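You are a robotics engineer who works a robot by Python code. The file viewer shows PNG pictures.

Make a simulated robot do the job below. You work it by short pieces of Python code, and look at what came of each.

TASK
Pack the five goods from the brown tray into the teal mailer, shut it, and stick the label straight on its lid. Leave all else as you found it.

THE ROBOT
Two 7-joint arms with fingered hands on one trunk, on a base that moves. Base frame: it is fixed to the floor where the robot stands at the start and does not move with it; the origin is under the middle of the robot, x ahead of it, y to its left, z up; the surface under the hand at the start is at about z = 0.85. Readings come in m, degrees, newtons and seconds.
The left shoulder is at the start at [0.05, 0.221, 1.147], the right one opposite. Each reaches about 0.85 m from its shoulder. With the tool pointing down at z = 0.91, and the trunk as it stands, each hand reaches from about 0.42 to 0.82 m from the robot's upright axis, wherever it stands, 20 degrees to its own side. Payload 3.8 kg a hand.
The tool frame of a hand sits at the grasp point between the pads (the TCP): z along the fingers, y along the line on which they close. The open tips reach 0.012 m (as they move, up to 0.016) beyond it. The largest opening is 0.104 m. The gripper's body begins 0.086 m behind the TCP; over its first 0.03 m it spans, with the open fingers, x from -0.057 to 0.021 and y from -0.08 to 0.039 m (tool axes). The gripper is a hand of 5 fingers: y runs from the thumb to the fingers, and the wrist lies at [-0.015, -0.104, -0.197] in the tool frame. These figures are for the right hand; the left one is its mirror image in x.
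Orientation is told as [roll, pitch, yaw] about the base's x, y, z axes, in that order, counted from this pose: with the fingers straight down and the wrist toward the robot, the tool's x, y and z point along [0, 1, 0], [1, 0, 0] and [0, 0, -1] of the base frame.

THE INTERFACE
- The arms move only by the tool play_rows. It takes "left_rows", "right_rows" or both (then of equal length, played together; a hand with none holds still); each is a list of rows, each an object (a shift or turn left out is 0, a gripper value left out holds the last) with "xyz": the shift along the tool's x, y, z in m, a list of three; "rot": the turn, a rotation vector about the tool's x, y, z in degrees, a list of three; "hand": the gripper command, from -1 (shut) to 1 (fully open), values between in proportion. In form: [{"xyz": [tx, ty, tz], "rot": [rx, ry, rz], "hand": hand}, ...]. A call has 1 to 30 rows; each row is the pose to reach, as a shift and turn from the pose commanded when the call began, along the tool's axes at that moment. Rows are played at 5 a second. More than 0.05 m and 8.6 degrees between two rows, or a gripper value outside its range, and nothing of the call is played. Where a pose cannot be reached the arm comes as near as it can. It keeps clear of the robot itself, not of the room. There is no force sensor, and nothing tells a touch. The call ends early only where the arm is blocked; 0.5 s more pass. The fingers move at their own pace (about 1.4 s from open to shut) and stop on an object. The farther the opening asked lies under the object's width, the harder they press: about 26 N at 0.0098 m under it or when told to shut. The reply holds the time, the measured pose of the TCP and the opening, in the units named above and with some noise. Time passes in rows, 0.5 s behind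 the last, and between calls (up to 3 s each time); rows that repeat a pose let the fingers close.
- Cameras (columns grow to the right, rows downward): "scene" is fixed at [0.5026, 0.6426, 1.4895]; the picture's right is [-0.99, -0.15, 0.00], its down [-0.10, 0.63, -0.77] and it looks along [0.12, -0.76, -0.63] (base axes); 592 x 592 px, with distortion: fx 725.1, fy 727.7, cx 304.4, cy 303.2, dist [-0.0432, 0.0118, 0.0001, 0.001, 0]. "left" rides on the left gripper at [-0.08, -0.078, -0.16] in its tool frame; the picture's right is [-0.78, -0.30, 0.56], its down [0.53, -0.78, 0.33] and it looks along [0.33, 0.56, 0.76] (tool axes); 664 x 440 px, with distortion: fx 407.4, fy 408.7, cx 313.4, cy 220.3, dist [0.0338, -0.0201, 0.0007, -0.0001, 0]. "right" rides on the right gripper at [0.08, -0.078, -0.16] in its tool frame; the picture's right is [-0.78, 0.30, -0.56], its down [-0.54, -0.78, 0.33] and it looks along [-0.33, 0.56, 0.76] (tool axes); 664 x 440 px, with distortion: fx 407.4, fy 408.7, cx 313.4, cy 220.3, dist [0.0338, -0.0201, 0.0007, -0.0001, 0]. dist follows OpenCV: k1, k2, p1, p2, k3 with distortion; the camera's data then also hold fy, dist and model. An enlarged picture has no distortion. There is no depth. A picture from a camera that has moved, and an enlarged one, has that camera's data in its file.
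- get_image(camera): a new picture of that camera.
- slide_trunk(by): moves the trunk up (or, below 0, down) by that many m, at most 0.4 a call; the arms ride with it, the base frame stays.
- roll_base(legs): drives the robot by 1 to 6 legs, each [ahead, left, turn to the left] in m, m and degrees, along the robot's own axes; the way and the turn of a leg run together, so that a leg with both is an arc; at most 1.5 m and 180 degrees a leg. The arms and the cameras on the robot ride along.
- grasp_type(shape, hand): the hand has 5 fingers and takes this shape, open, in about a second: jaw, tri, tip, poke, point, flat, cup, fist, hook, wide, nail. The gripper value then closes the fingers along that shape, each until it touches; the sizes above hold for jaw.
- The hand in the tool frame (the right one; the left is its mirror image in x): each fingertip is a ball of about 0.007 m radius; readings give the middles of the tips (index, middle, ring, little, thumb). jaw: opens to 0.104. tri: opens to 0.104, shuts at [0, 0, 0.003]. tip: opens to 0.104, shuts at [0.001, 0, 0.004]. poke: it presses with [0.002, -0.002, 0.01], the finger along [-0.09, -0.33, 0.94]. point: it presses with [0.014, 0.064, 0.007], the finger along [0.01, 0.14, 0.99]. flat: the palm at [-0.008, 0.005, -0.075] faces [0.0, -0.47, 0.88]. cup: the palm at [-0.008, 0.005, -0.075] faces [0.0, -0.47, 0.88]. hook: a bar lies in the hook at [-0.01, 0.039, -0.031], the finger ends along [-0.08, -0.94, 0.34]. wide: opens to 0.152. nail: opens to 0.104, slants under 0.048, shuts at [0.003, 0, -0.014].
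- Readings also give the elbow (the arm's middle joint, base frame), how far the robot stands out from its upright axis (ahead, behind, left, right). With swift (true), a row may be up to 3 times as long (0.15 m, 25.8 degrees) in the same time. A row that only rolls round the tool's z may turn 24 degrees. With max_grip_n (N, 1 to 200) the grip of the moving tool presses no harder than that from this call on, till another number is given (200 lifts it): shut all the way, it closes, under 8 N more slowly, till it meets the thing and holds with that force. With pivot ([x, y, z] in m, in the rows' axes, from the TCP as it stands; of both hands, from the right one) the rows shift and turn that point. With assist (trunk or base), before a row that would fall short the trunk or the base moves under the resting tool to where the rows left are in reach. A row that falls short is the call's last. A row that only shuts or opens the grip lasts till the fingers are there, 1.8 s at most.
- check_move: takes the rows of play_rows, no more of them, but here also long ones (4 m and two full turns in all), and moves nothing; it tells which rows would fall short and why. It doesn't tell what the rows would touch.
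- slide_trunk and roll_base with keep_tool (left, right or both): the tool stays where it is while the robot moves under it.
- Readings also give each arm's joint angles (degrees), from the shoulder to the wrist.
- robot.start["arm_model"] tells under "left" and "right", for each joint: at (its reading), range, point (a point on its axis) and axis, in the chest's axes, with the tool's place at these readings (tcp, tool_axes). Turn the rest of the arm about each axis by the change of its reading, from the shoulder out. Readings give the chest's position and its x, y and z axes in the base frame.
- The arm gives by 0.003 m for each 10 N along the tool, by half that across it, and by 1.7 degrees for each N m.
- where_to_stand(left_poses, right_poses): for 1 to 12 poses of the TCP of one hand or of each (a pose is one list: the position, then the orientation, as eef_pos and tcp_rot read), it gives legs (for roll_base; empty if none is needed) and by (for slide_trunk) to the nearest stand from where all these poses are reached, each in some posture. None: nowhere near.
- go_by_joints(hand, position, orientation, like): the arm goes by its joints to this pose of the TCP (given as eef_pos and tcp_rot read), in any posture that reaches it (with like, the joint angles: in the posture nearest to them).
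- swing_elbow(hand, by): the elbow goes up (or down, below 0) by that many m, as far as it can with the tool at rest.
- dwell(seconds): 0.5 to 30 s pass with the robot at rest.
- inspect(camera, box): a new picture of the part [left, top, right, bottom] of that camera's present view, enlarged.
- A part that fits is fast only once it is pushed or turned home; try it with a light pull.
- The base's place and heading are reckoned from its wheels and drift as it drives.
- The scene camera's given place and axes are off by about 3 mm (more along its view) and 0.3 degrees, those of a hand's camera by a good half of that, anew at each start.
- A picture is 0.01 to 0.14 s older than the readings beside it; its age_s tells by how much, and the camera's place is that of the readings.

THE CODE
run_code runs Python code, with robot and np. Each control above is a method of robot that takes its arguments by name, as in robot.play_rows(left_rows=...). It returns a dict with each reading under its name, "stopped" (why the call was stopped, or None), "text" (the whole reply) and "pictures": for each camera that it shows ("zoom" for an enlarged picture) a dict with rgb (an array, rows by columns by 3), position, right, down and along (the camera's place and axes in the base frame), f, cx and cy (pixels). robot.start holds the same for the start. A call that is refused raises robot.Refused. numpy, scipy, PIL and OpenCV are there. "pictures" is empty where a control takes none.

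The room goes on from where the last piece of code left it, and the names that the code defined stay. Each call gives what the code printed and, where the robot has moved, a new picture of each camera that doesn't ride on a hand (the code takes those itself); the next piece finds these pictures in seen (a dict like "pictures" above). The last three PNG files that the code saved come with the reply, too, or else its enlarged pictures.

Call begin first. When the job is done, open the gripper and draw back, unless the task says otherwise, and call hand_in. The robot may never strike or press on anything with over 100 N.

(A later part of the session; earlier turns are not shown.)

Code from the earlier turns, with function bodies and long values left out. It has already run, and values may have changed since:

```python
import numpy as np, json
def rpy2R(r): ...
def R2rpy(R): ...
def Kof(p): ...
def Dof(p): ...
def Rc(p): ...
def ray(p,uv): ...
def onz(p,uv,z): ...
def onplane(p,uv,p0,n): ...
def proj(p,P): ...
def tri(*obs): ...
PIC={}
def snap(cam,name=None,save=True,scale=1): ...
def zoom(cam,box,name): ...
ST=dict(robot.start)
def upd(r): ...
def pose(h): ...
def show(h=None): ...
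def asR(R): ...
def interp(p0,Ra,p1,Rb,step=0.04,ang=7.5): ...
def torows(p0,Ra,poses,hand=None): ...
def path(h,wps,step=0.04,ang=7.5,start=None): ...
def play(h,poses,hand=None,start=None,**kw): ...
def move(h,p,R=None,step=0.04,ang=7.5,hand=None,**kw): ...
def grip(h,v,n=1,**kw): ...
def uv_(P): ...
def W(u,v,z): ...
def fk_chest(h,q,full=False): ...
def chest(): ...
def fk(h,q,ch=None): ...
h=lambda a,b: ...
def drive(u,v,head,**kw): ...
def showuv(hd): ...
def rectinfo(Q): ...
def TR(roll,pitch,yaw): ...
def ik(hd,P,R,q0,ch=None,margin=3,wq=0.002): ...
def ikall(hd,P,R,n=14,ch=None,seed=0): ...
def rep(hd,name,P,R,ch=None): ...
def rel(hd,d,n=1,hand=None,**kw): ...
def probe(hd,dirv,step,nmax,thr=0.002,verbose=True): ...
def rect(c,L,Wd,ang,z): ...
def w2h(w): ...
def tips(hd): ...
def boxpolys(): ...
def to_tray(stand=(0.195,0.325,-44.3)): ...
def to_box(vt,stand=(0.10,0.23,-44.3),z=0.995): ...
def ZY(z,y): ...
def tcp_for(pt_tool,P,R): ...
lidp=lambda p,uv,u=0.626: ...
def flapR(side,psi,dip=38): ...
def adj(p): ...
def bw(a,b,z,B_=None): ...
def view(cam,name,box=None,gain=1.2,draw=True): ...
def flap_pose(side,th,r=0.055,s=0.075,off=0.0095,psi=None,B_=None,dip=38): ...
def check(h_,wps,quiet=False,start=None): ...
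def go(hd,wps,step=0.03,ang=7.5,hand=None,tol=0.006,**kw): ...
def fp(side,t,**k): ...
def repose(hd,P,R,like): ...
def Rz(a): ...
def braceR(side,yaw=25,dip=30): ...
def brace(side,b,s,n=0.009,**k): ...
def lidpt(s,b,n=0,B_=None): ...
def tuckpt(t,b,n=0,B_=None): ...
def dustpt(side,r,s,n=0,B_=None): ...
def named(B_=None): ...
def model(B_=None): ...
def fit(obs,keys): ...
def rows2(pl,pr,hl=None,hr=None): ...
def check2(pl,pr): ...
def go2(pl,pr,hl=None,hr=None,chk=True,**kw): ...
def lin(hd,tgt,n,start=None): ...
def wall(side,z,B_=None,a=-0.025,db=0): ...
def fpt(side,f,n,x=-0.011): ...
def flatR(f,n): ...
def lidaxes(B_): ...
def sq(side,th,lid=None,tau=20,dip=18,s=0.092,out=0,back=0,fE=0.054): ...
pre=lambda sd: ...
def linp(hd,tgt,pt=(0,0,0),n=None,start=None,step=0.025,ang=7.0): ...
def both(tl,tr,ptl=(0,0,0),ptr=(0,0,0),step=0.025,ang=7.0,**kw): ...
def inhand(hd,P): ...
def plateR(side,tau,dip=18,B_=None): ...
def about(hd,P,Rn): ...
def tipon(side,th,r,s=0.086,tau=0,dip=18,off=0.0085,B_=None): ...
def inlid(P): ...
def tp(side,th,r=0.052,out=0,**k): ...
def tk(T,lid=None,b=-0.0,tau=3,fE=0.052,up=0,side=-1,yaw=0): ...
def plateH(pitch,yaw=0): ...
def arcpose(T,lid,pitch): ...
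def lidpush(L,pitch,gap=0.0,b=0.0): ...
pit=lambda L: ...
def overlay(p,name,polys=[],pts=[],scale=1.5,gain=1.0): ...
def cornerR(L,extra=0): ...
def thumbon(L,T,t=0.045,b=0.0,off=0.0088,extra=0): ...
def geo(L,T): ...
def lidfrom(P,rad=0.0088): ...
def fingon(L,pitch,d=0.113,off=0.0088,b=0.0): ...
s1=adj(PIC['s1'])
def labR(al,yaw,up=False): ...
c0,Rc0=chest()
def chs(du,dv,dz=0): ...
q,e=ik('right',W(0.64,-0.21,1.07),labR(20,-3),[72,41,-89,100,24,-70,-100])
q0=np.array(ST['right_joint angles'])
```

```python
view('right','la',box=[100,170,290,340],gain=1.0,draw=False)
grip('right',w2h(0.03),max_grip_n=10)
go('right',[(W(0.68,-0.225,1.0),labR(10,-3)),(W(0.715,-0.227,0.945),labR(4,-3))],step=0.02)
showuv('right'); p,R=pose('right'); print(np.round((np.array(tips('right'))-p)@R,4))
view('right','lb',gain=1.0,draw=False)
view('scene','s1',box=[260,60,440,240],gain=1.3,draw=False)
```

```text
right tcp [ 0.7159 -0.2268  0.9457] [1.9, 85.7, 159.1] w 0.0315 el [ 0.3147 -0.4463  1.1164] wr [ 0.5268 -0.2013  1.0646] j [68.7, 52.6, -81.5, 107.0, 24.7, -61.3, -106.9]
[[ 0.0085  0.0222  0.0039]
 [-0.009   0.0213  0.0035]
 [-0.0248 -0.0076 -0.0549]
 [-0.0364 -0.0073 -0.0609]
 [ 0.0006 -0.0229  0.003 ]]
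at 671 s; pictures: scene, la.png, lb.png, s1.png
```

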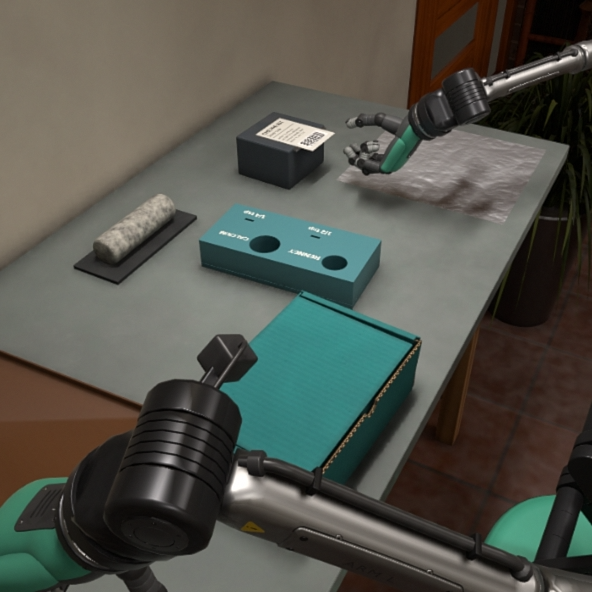

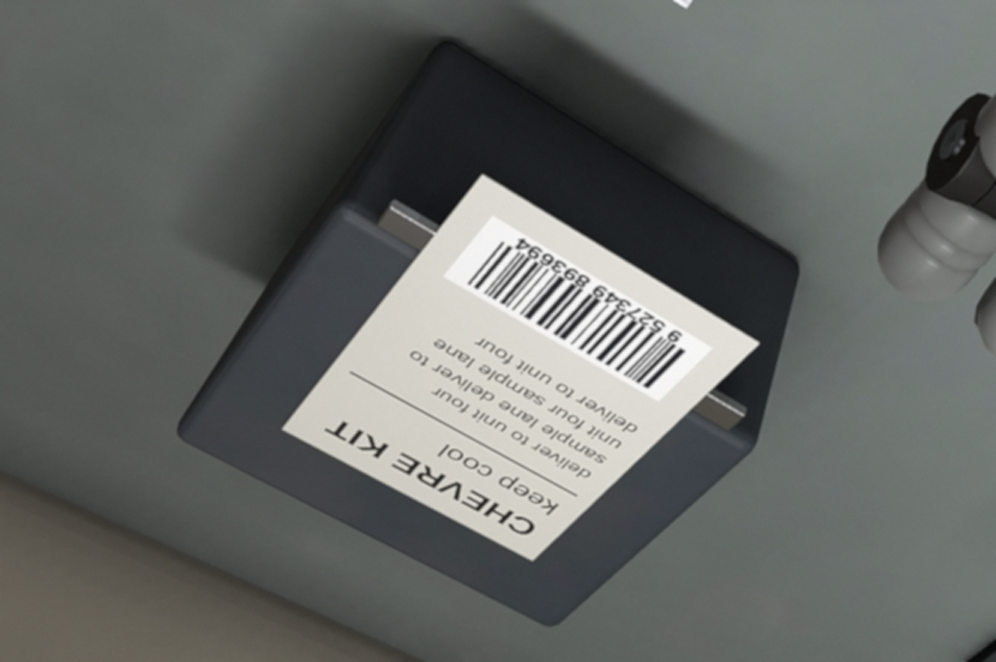

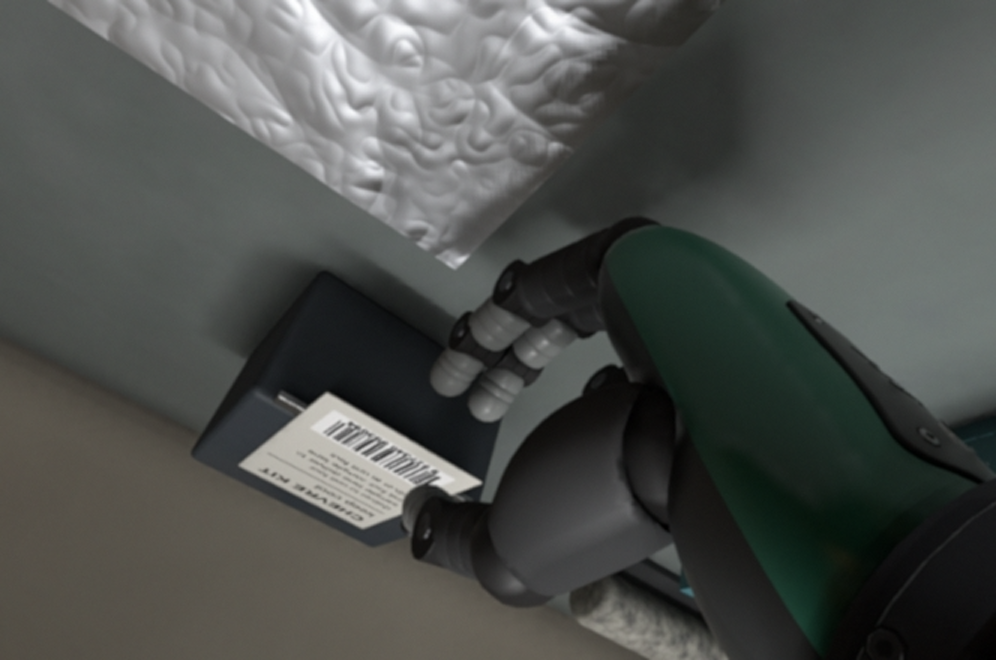

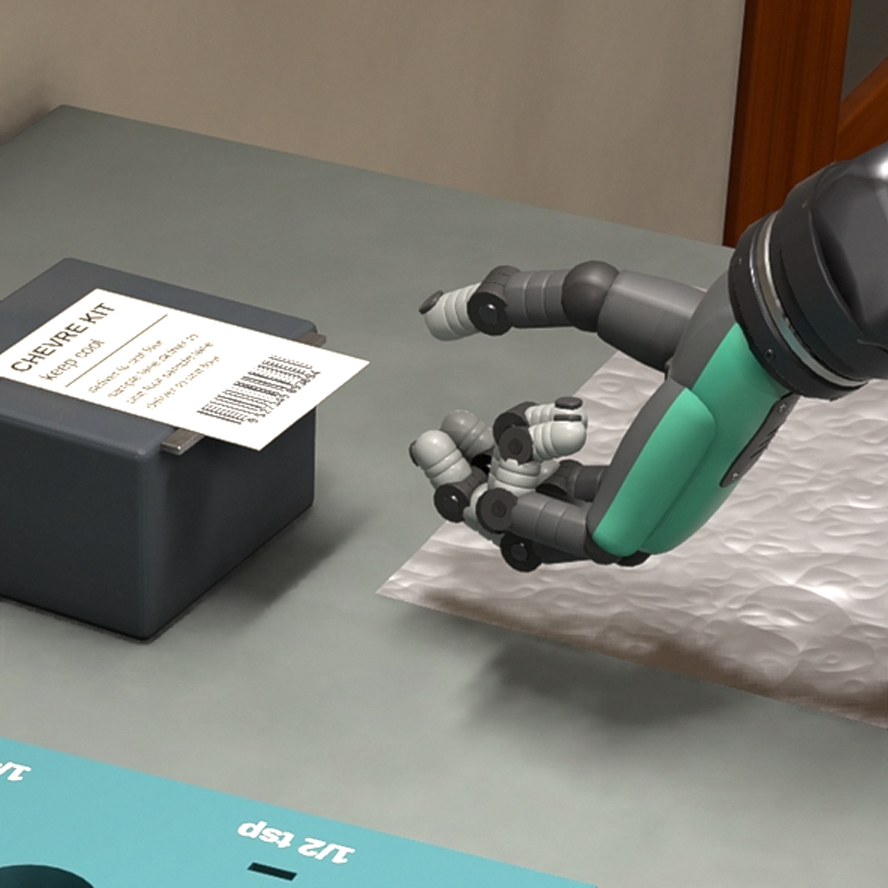

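```python
la,lb=PIC['la'],PIC['lb']
obs={'FR':((482,174),(327,392),(807,307)),'FL':((760,343),(481,483),(625,451)),'BL':((531,561),(363,529),(168,320)),'BR':((282,430),(239,465),(361,188)),'barR':((393,201),(280,391),(737,266))}
LAB={}
for k,(a,b,c) in obs.items():
    X,e=tri((la,h(*a)),(lb,h(*b))); Y,f=tri((la,h(*a)),(lb,h(*b)),(s1,h(*c)))
    LAB[k]=X; print(k,np.round(uv_(X),4),e,'| with scene',np.round(uv_(Y),4),f)
print([round(np.linalg.norm(LAB[a]-LAB[b]),4) for a,b in (('FR','FL'),('BR','BL'),('FR','BR'),('FL','BL'))])
s2=adj(PIC['s1']); p,R=pose('right')
for nm,uv,x in [('mid tip',(433,450),-0.009),('idx tip',(460,428),0.0085),('thumb',(445,318),0),('mid DIP',(450,503),-0.017),('mid PIP',(522,552),-0.017),('little PIP',(495,510),-0.05),('MCP',(630,555),-0.017)]:
    X=onplane(s2,h(*uv),p+R@np.array([x,0,0]),R[:,0]); print(nm,np.round((X-p)@R,4))
```

```text
FR [ 0.7688 -0.2621  0.9212] [0.0006, 0.0006] | with scene [ 0.7625 -0.2629  0.9247] [0.0023, 0.0009, 0.0022]
FL [ 0.7719 -0.1856  0.9217] [0.0008, 0.0008] | with scene [ 0.7669 -0.1875  0.9241] [0.002, 0.0014, 0.0022]
BL [ 0.8866 -0.1907  0.922 ] [0.0003, 0.0003] | with scene [ 0.8793 -0.1926  0.9248] [0.0021, 0.0008, 0.0019]
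BR [ 0.8844 -0.2669  0.921 ] [0.0006, 0.0006] | with scene [ 0.8748 -0.2675  0.925 ] [0.0026, 0.001, 0.0019]
barR [ 0.7928 -0.2753  0.9184] [0.0008, 0.0008] | with scene [ 0.7855 -0.2758  0.9227] [0.0023, 0.0012, 0.0015]
[np.float64(0.0766), np.float64(0.0762), np.float64(0.1157), np.float64(0.1148)]
mid tip [-0.009   0.0247 -0.0002]
idx tip [ 0.0085  0.024  -0.0011]
thumb [-0.     -0.0192 -0.0012]
mid DIP [-0.017   0.0386 -0.0107]
mid PIP [-0.017   0.0511 -0.0379]
little PIP [-0.05    0.0189 -0.0459]
MCP [-0.017   0.0437 -0.0781]
at 671 s; pictures: none, as the robot has not moved
```

```python
RP=labR(3,-2.4)
go('right',[(W(0.735,-0.2222,0.9225),RP),(W(0.765,-0.2235,0.922),RP),(W(0.7765,-0.224,0.922),RP)],step=0.008)
showuv('right'); print(np.round([uv_(np.array(t)) for t in tips('right')],4))
view('right','lc',box=[150,160,450,400],gain=1.2,draw=False)
view('scene','s1',box=[260,80,400,220],gain=1.1,draw=False)
```

```text
right tcp [ 0.7759 -0.2248  0.9221] [-1.7, 86.8, 156.3] w 0.0314 el [ 0.3389 -0.4128  1.1006] wr [ 0.5852 -0.202   1.0367] j [69.0, 43.8, -81.9, 89.9, 24.9, -52.4, -111.0]
[[ 0.7782 -0.2333  0.8997]
 [ 0.7786 -0.2159  0.9007]
 [ 0.7227 -0.1976  0.9328]
 [ 0.7172 -0.1858  0.9328]
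 [ 0.7802 -0.2256  0.9448]]
at 676 s; pictures: scene, lc.png, s1.png
```

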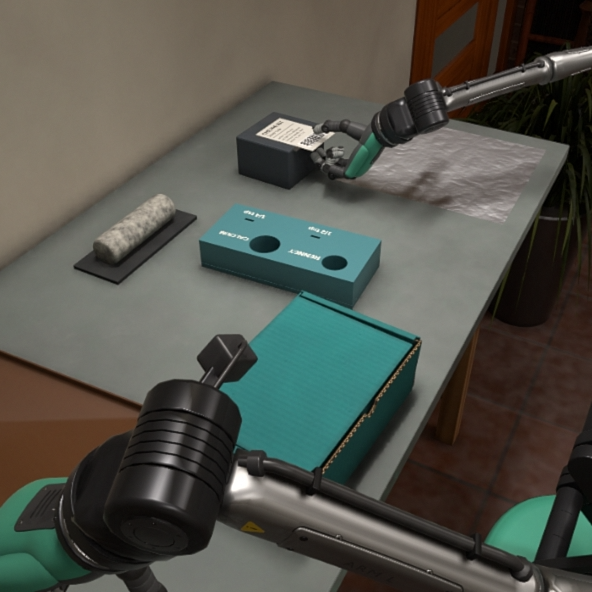

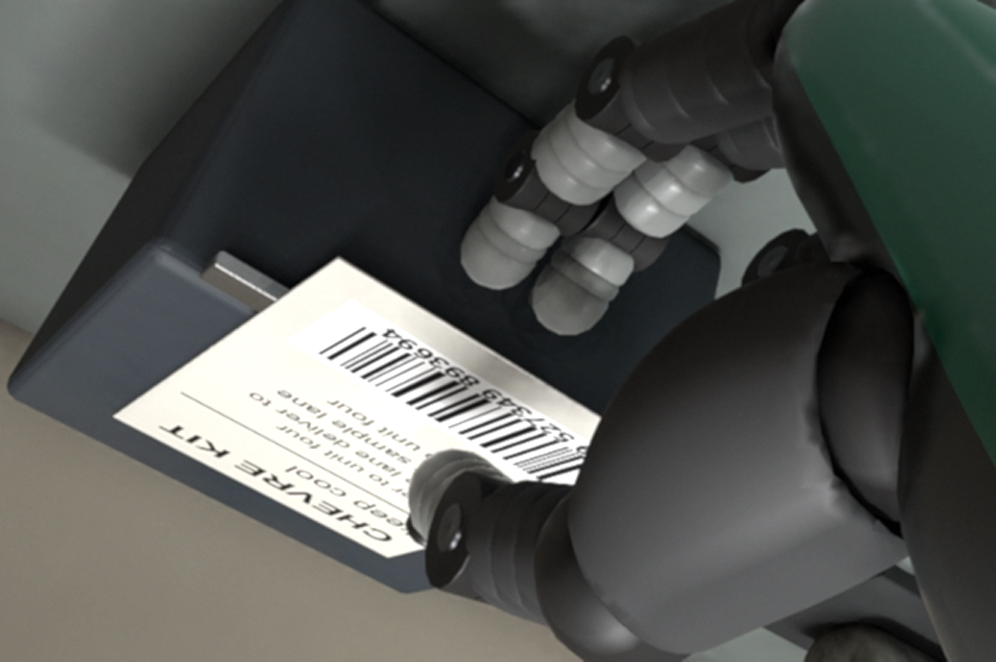

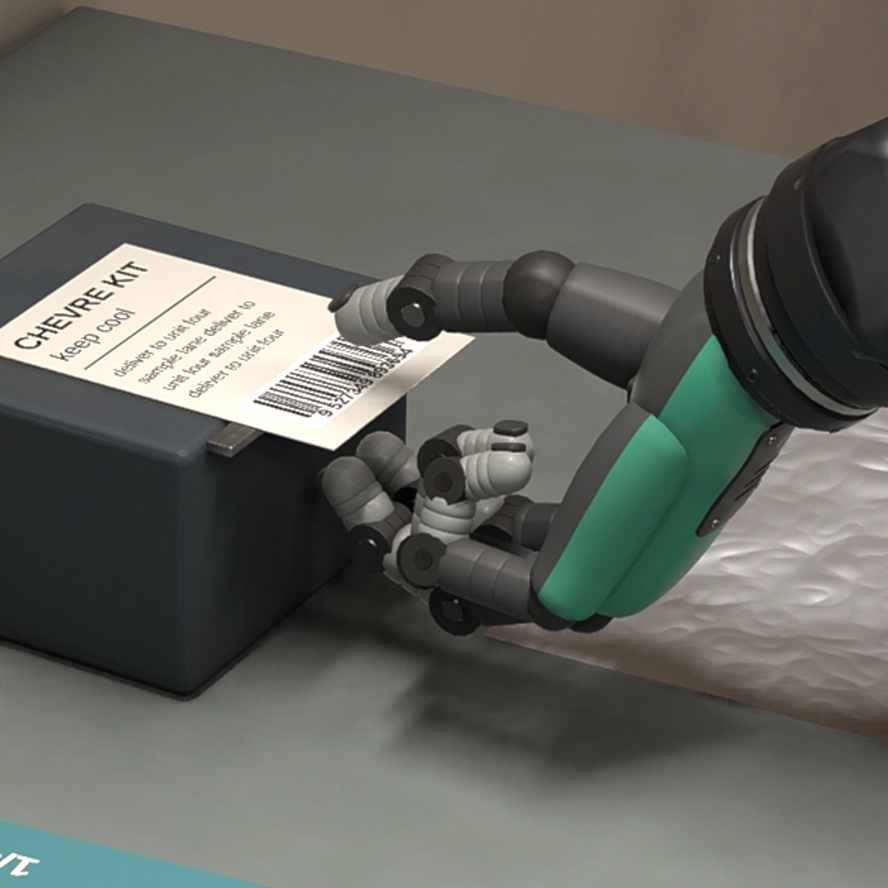

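```python
lc=PIC['lc']; s2=adj(PIC['s1']); p,R=pose('right'); T=np.array(tips('right'))
for nm,a,b,t in [('idx',(497,255),(378,454),T[0]),('mid',(567,300),(346,478),T[1]),('thumb',(450,492),(358,322),T[4])]:
    X,e=tri((lc,h(*a)),(s2,h(*b))); print(nm,np.round(uv_(X),4),e,'reading',np.round(uv_(t),4), np.round(np.array(proj(lc,t))*1.5),np.round(np.array(proj(s2,t))*1.5))
for nm,a,b in [('FR',(338,257),(476,337)),('BR',(113,416),(125,243))]:
    X,e=tri((lc,h(*a)),(s2,h(*b))); print(nm,np.round(uv_(X),4),e)
for nm,a,a2,a3 in [('FR',(338,257),(482,174),(327,392)),('BR',(113,416),(282,430),(239,465)),('barR',(219,252),(393,201),(280,391))]:
    X,e=tri((lc,h(*a)),(la,h(*a2)),(lb,h(*a3))); print(nm,np.round(uv_(X),4),e)
```

```text
idx [ 0.7759 -0.2332  0.8996] [0.0018, 0.0018] reading [ 0.7782 -0.2333  0.8997] [[496. 252.]] [[368. 446.]]
mid [ 0.7771 -0.2167  0.8995] [0.0016, 0.0016] reading [ 0.7786 -0.2159  0.9007] [[570. 303.]] [[337. 469.]]
thumb [ 0.7786 -0.2261  0.9412] [0.0018, 0.0018] reading [ 0.7802 -0.2256  0.9448] [[449. 507.]] [[350. 302.]]
FR [ 0.7613 -0.2628  0.9246] [0.0015, 0.0015]
BR [ 0.8737 -0.2675  0.9245] [0.0008, 0.0008]
FR [ 0.7677 -0.2621  0.9223] [0.0005, 0.0005, 0.0009]
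BR [ 0.8831 -0.2669  0.9219] [0.0004, 0.0005, 0.0008]
barR [ 0.7919 -0.2752  0.9192] [0.0005, 0.0007, 0.0011]
at 676 s; pictures: none, as the robot has not moved
```

```python
go('right',[(W(0.7775,-0.224,0.9225),RP)],step=0.008)
grip('right',w2h(0.012),max_grip_n=12); showuv('right')
view('right','lc0',box=[150,160,450,400],gain=1.0,draw=False)
grip('right',-1,n=2,max_grip_n=12); showuv('right')
p,R=pose('right'); print(np.round((np.array(tips('right'))-p)@R,4))
view('right','lc',box=[150,160,450,400],gain=1.0,draw=False)
view('scene','s1',box=[240,80,380,220],gain=1.0,draw=False)
```

```text
right tcp [ 0.7773 -0.2233  0.9214] [2.1, 87.6, 160.2] w 0.0102 el [ 0.3454 -0.4139  1.1024] wr [ 0.585  -0.2012  1.0349] j [68.8, 43.6, -81.9, 89.7, 23.7, -52.2, -110.5]
right tcp [ 0.7784 -0.2236  0.9243] [1.8, 87.7, 159.9] w 0.002 el [ 0.3439 -0.4118  1.1052] wr [ 0.5858 -0.2017  1.0362] j [68.9, 43.6, -81.8, 89.6, 23.8, -52.2, -110.6]
[[ 0.0063  0.0039  0.0029]
 [-0.0095  0.0046  0.0023]
 [-0.025  -0.0075 -0.0605]
 [-0.0362 -0.0071 -0.0664]
 [ 0.0007 -0.0066  0.0015]]
at 683 s; pictures: scene, lc0.png, lc.png, s1.png
```

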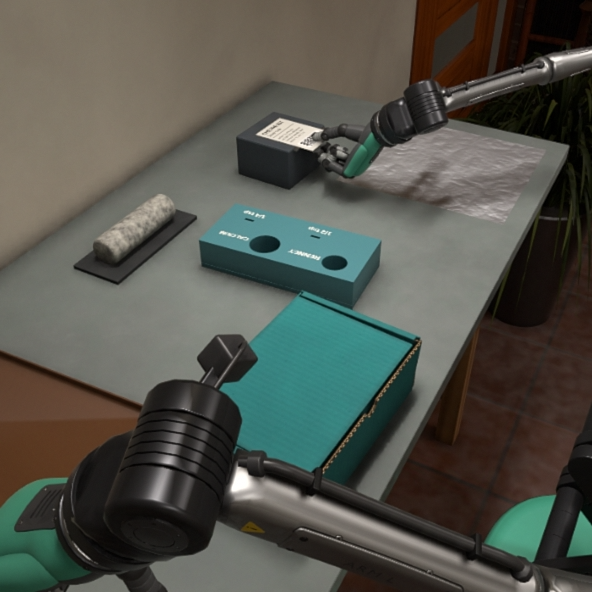

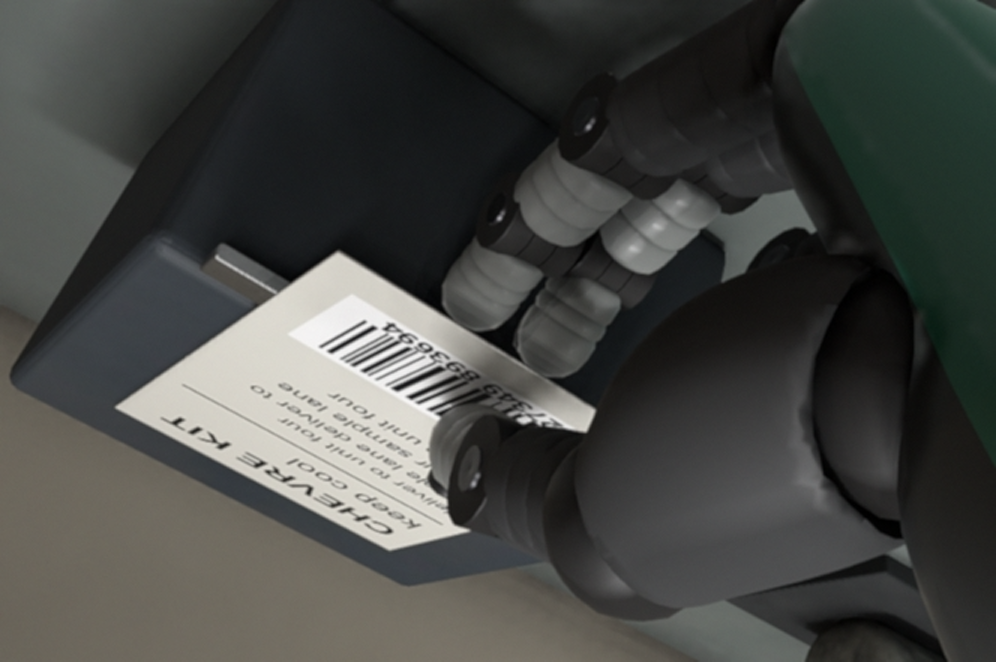

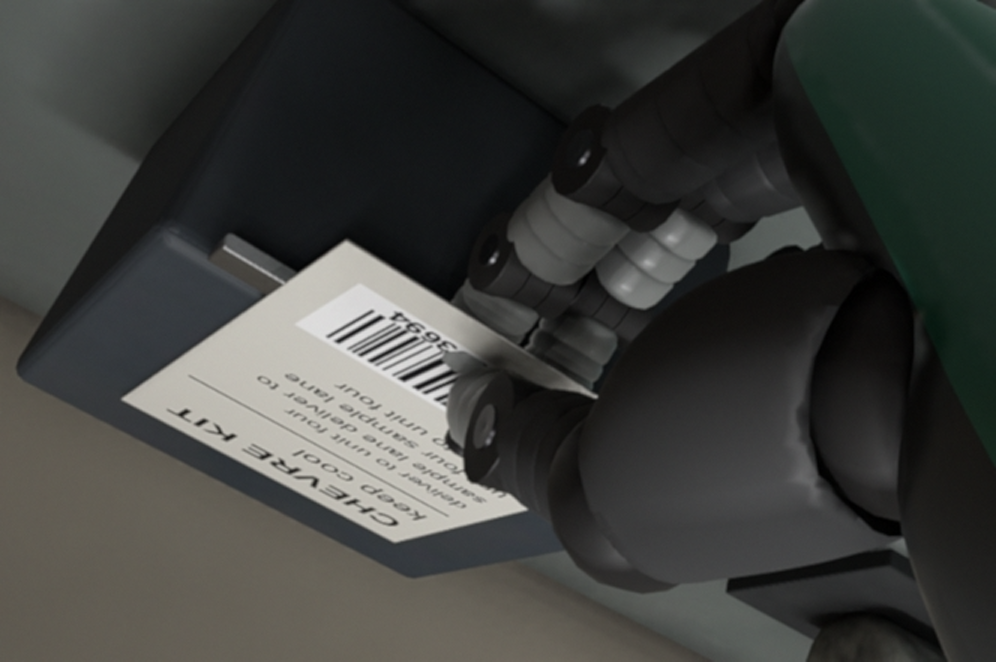

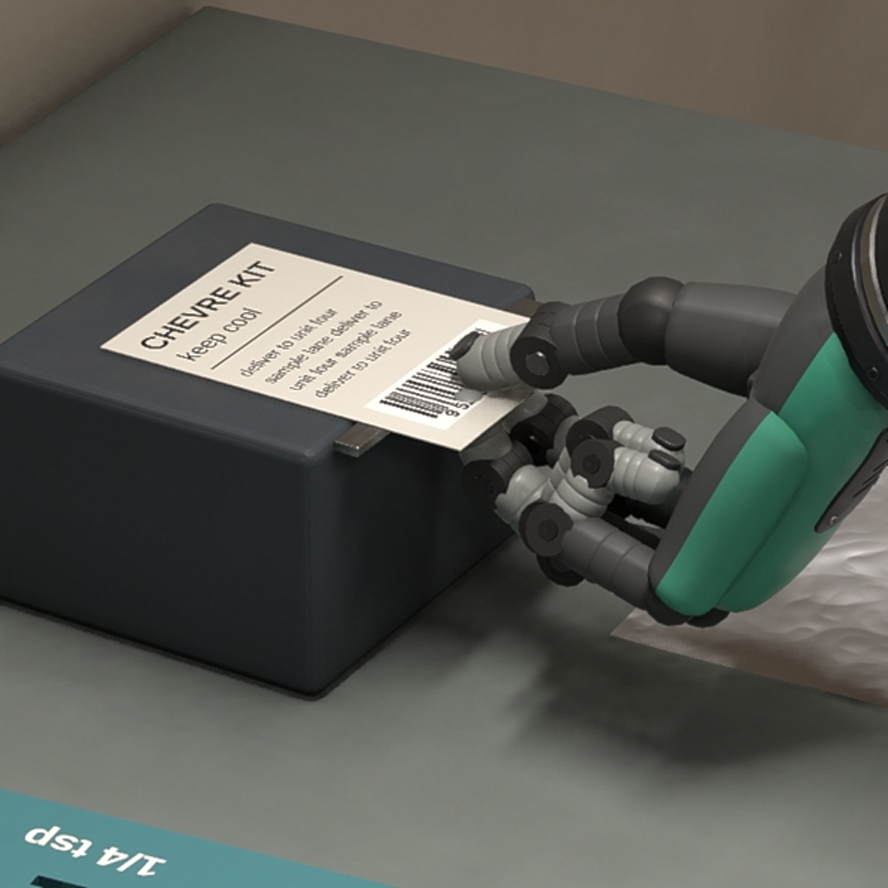

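```python
for u,z in [(0.7755,0.9265),(0.772,0.9285),(0.767,0.931)]:
    go('right',[(W(u,-0.2236+(0.7775-u)*0.04,z),RP)],step=0.002,tol=0.012)
    p,R=pose('right'); print(np.round(uv_(p),4),ST['right_opening'] if 'right_opening' in ST else '',np.round((np.array(tips('right'))-p)@R,4)[[0,1,4]].tolist())
view('right','lc',box=[150,160,450,400],gain=1.0,draw=False)
view('scene','s1',box=[240,80,380,220],gain=1.0,draw=False)
```

```text
[ 0.7778 -0.2232  0.9245]  [[0.0063, 0.0039, 0.0029], [-0.0095, 0.0046, 0.0023], [-0.0014, -0.0074, 0.0024]]
[ 0.7682 -0.2238  0.9291]  [[0.0063, 0.0039, 0.0029], [-0.0079, 0.0039, 0.0017], [-0.0014, -0.0074, 0.0024]]
[ 0.7682 -0.2223  0.9285]  [[0.0063, 0.0039, 0.0029], [-0.0079, 0.0039, 0.0017], [-0.0014, -0.0074, 0.0024]]
at 689 s; pictures: scene, lc.png, s1.png
```

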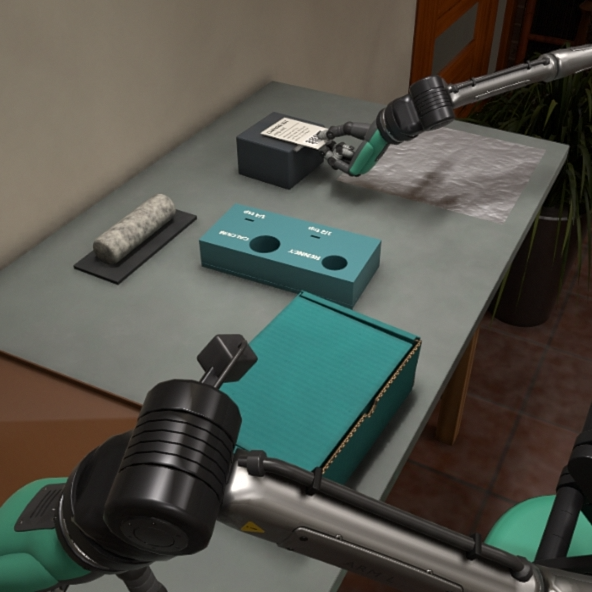

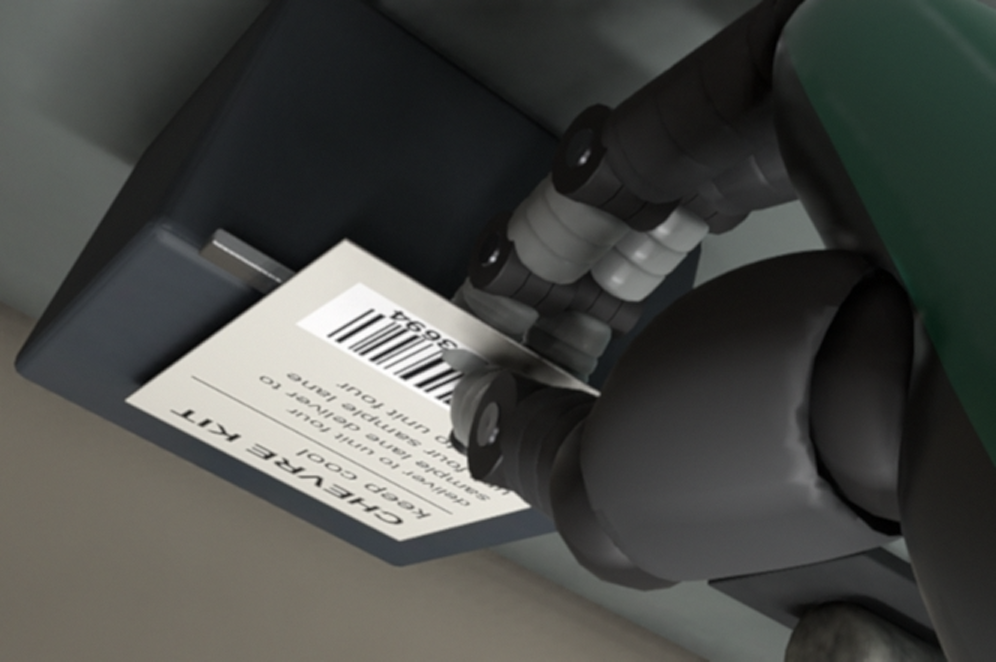

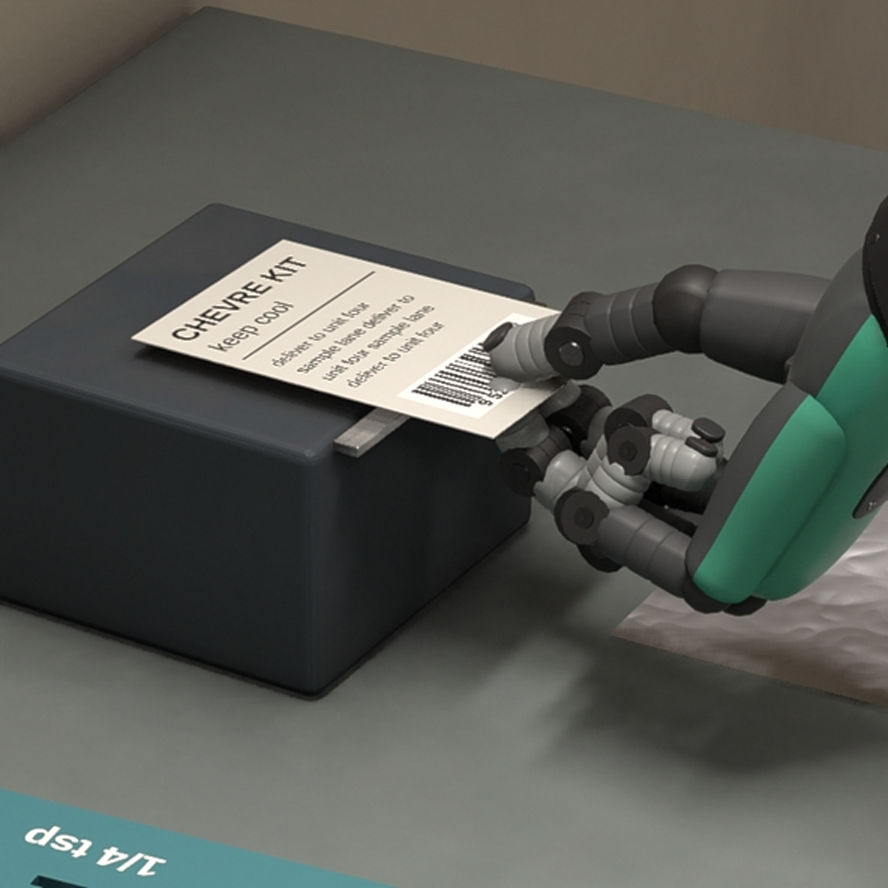

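```python
go('right',[(W(0.758,-0.2228,0.945),RP),(W(0.73,-0.22,0.99),RP),(W(0.68,-0.20,1.03),labR(10,-2.4))],step=0.012,ang=3)
showuv('right'); p,R=pose('right'); print(np.round((np.array(tips('right'))-p)@R,4)[[0,1,4]].tolist())
view('right','lc',box=[150,160,450,400],gain=1.0,draw=False)
view('scene','s1',box=[260,20,440,200],gain=1.0,draw=False)
```

```text
right tcp [ 0.6799 -0.1996  1.0309] [1.6, 79.9, 159.9] w 0.0002 el [ 0.3228 -0.4517  1.1467] wr [ 0.5025 -0.1787  1.1687] j [77.2, 53.7, -75.8, 117.1, 41.5, -76.0, -113.1]
[[0.0082, 0.0033, 0.0029], [-0.0079, 0.0039, 0.0017], [-0.0, -0.007, 0.0025]]
at 696 s; pictures: scene, lc.png, s1.png
```

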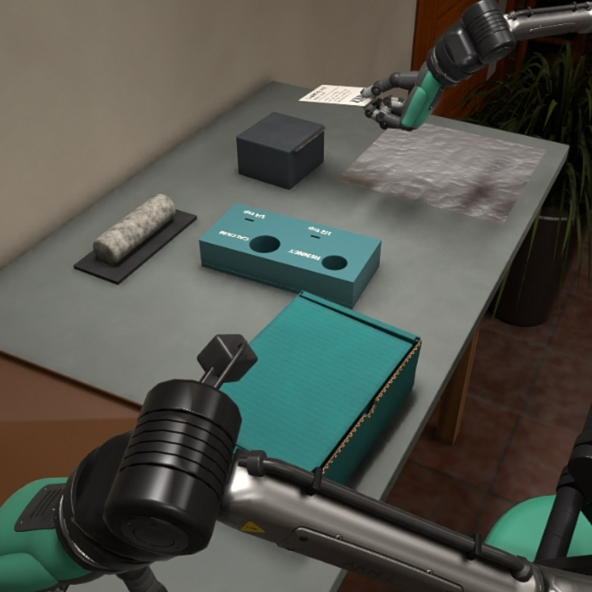

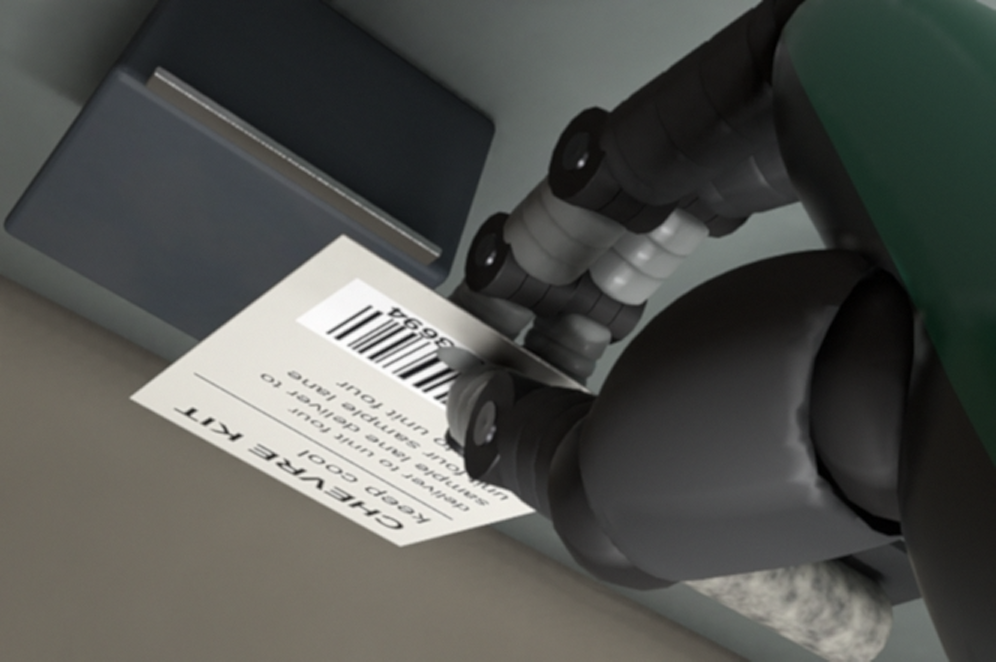

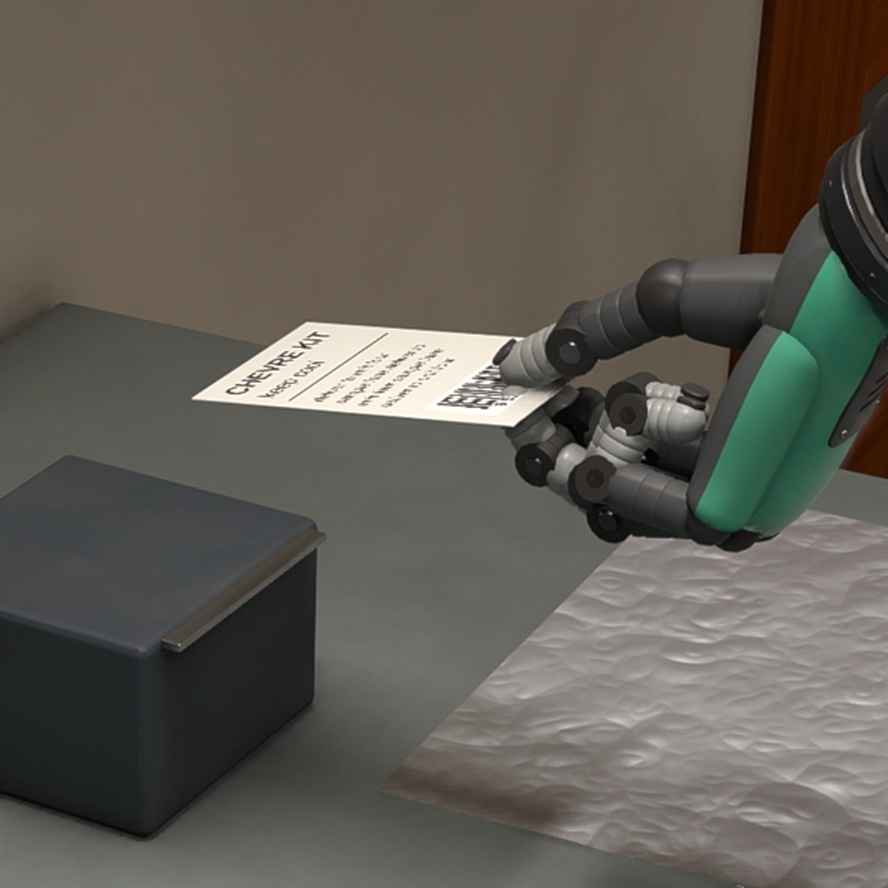

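```python
go('right',[(W(0.62,-0.12,1.07),labR(22,-2.4))],step=0.015,ang=3)
go('left',[(W(0.56,0.56,1.03),TR(0,0,-40))],step=0.03)
drive(0.05,0.24,-19.6,keep_tool='left')
go('left',[(W(0.58,0.54,1.0),TR(0,0,-90))],step=0.03)
showuv('left'); showuv('right'); p,R=pose('right'); print(np.round((np.array(tips('right'))-p)@R,4)[[0,1,4]].tolist())
view('right','lc',gain=1.0,draw=False); view('left','l0',gain=1.0,draw=True)
```

```text
base uv [0.0504 0.2445 0.    ] -19.9
left tcp [0.5804 0.5389 1.0019] [0.1, -0.1, -109.7] w 0.0906 el [0.2843 0.6524 1.0883] wr [0.5952 0.6451 1.1981] j [58.4, 42.4, -25.0, 71.4, 88.3, -105.1, -72.0]
right tcp [0.5724 0.1324 1.0706] [-0.5, 67.9, 157.6] w 0.0 el [ 0.3227 -0.1492  1.172 ] wr [0.4287 0.1535 1.2416] j [85.1, 41.0, -72.6, 118.4, 58.1, -95.0, -106.7]
[[0.009, 0.0042, 0.0032], [-0.0079, 0.0039, 0.0017], [0.0004, -0.0068, 0.0011]]
at 711 s; pictures: scene, lc.png, l0.png
```

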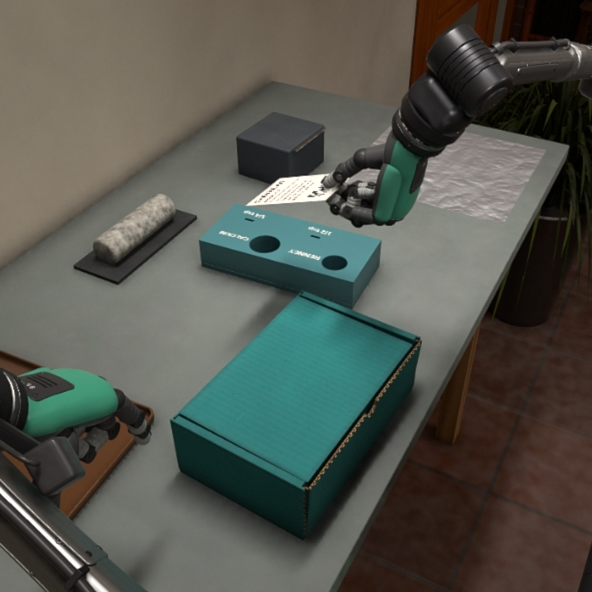

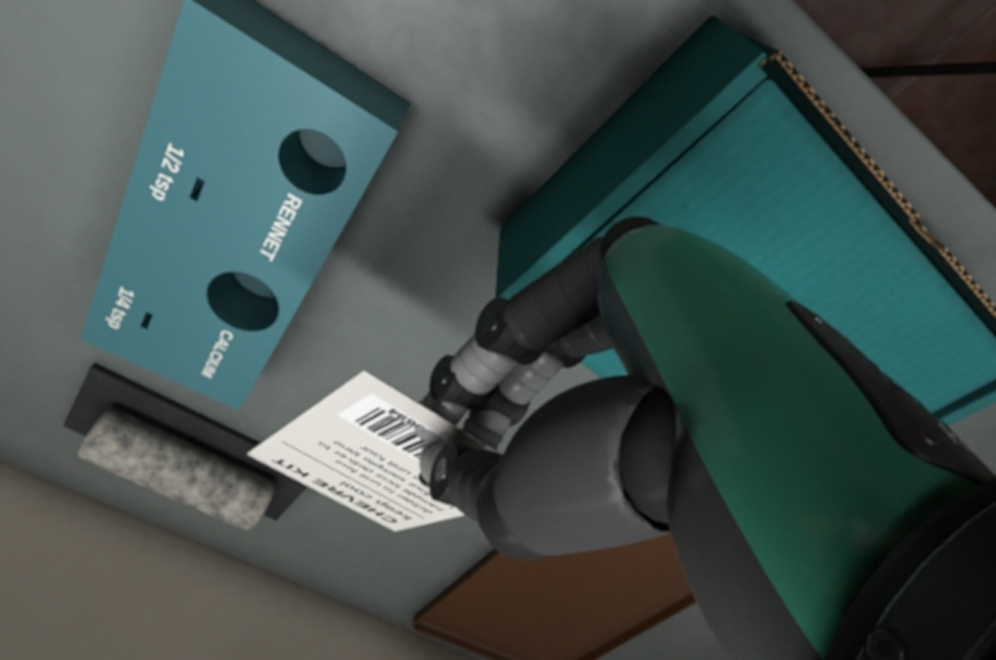

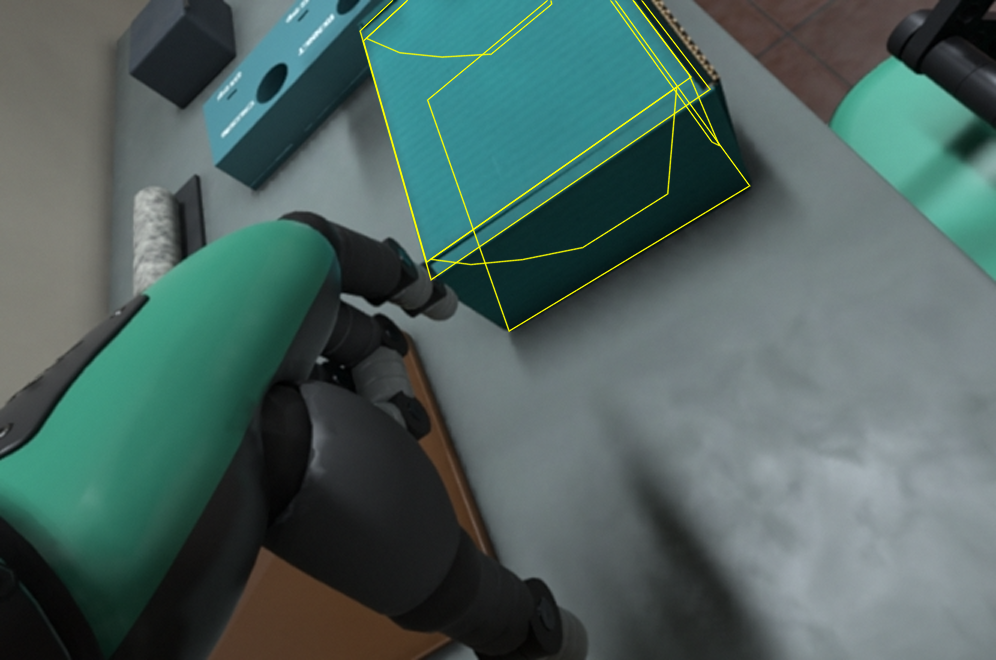

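```python
view('scene','sb',box=[160,270,440,550],gain=1.2,draw=True)
go('left',[(W(0.61,0.50,0.995),TR(-25,0,-90))],step=0.03)
view('left','l0',gain=1.0,draw=True)
view('right','lc',box=[140,210,360,380],gain=1.0,draw=False)
snap('scene','sl',save=False) if False else None
showuv('left')
```

```text
left tcp [0.61   0.5017 0.9942] [-0.2, -25.1, -109.5] w 0.0906 el [0.3053 0.6188 1.0799] wr [0.6251 0.6801 1.1271] j [58.8, 33.8, -17.9, 52.2, 99.1, -103.2, -81.8]
at 716 s; pictures: scene, sb.png, l0.png, lc.png
```

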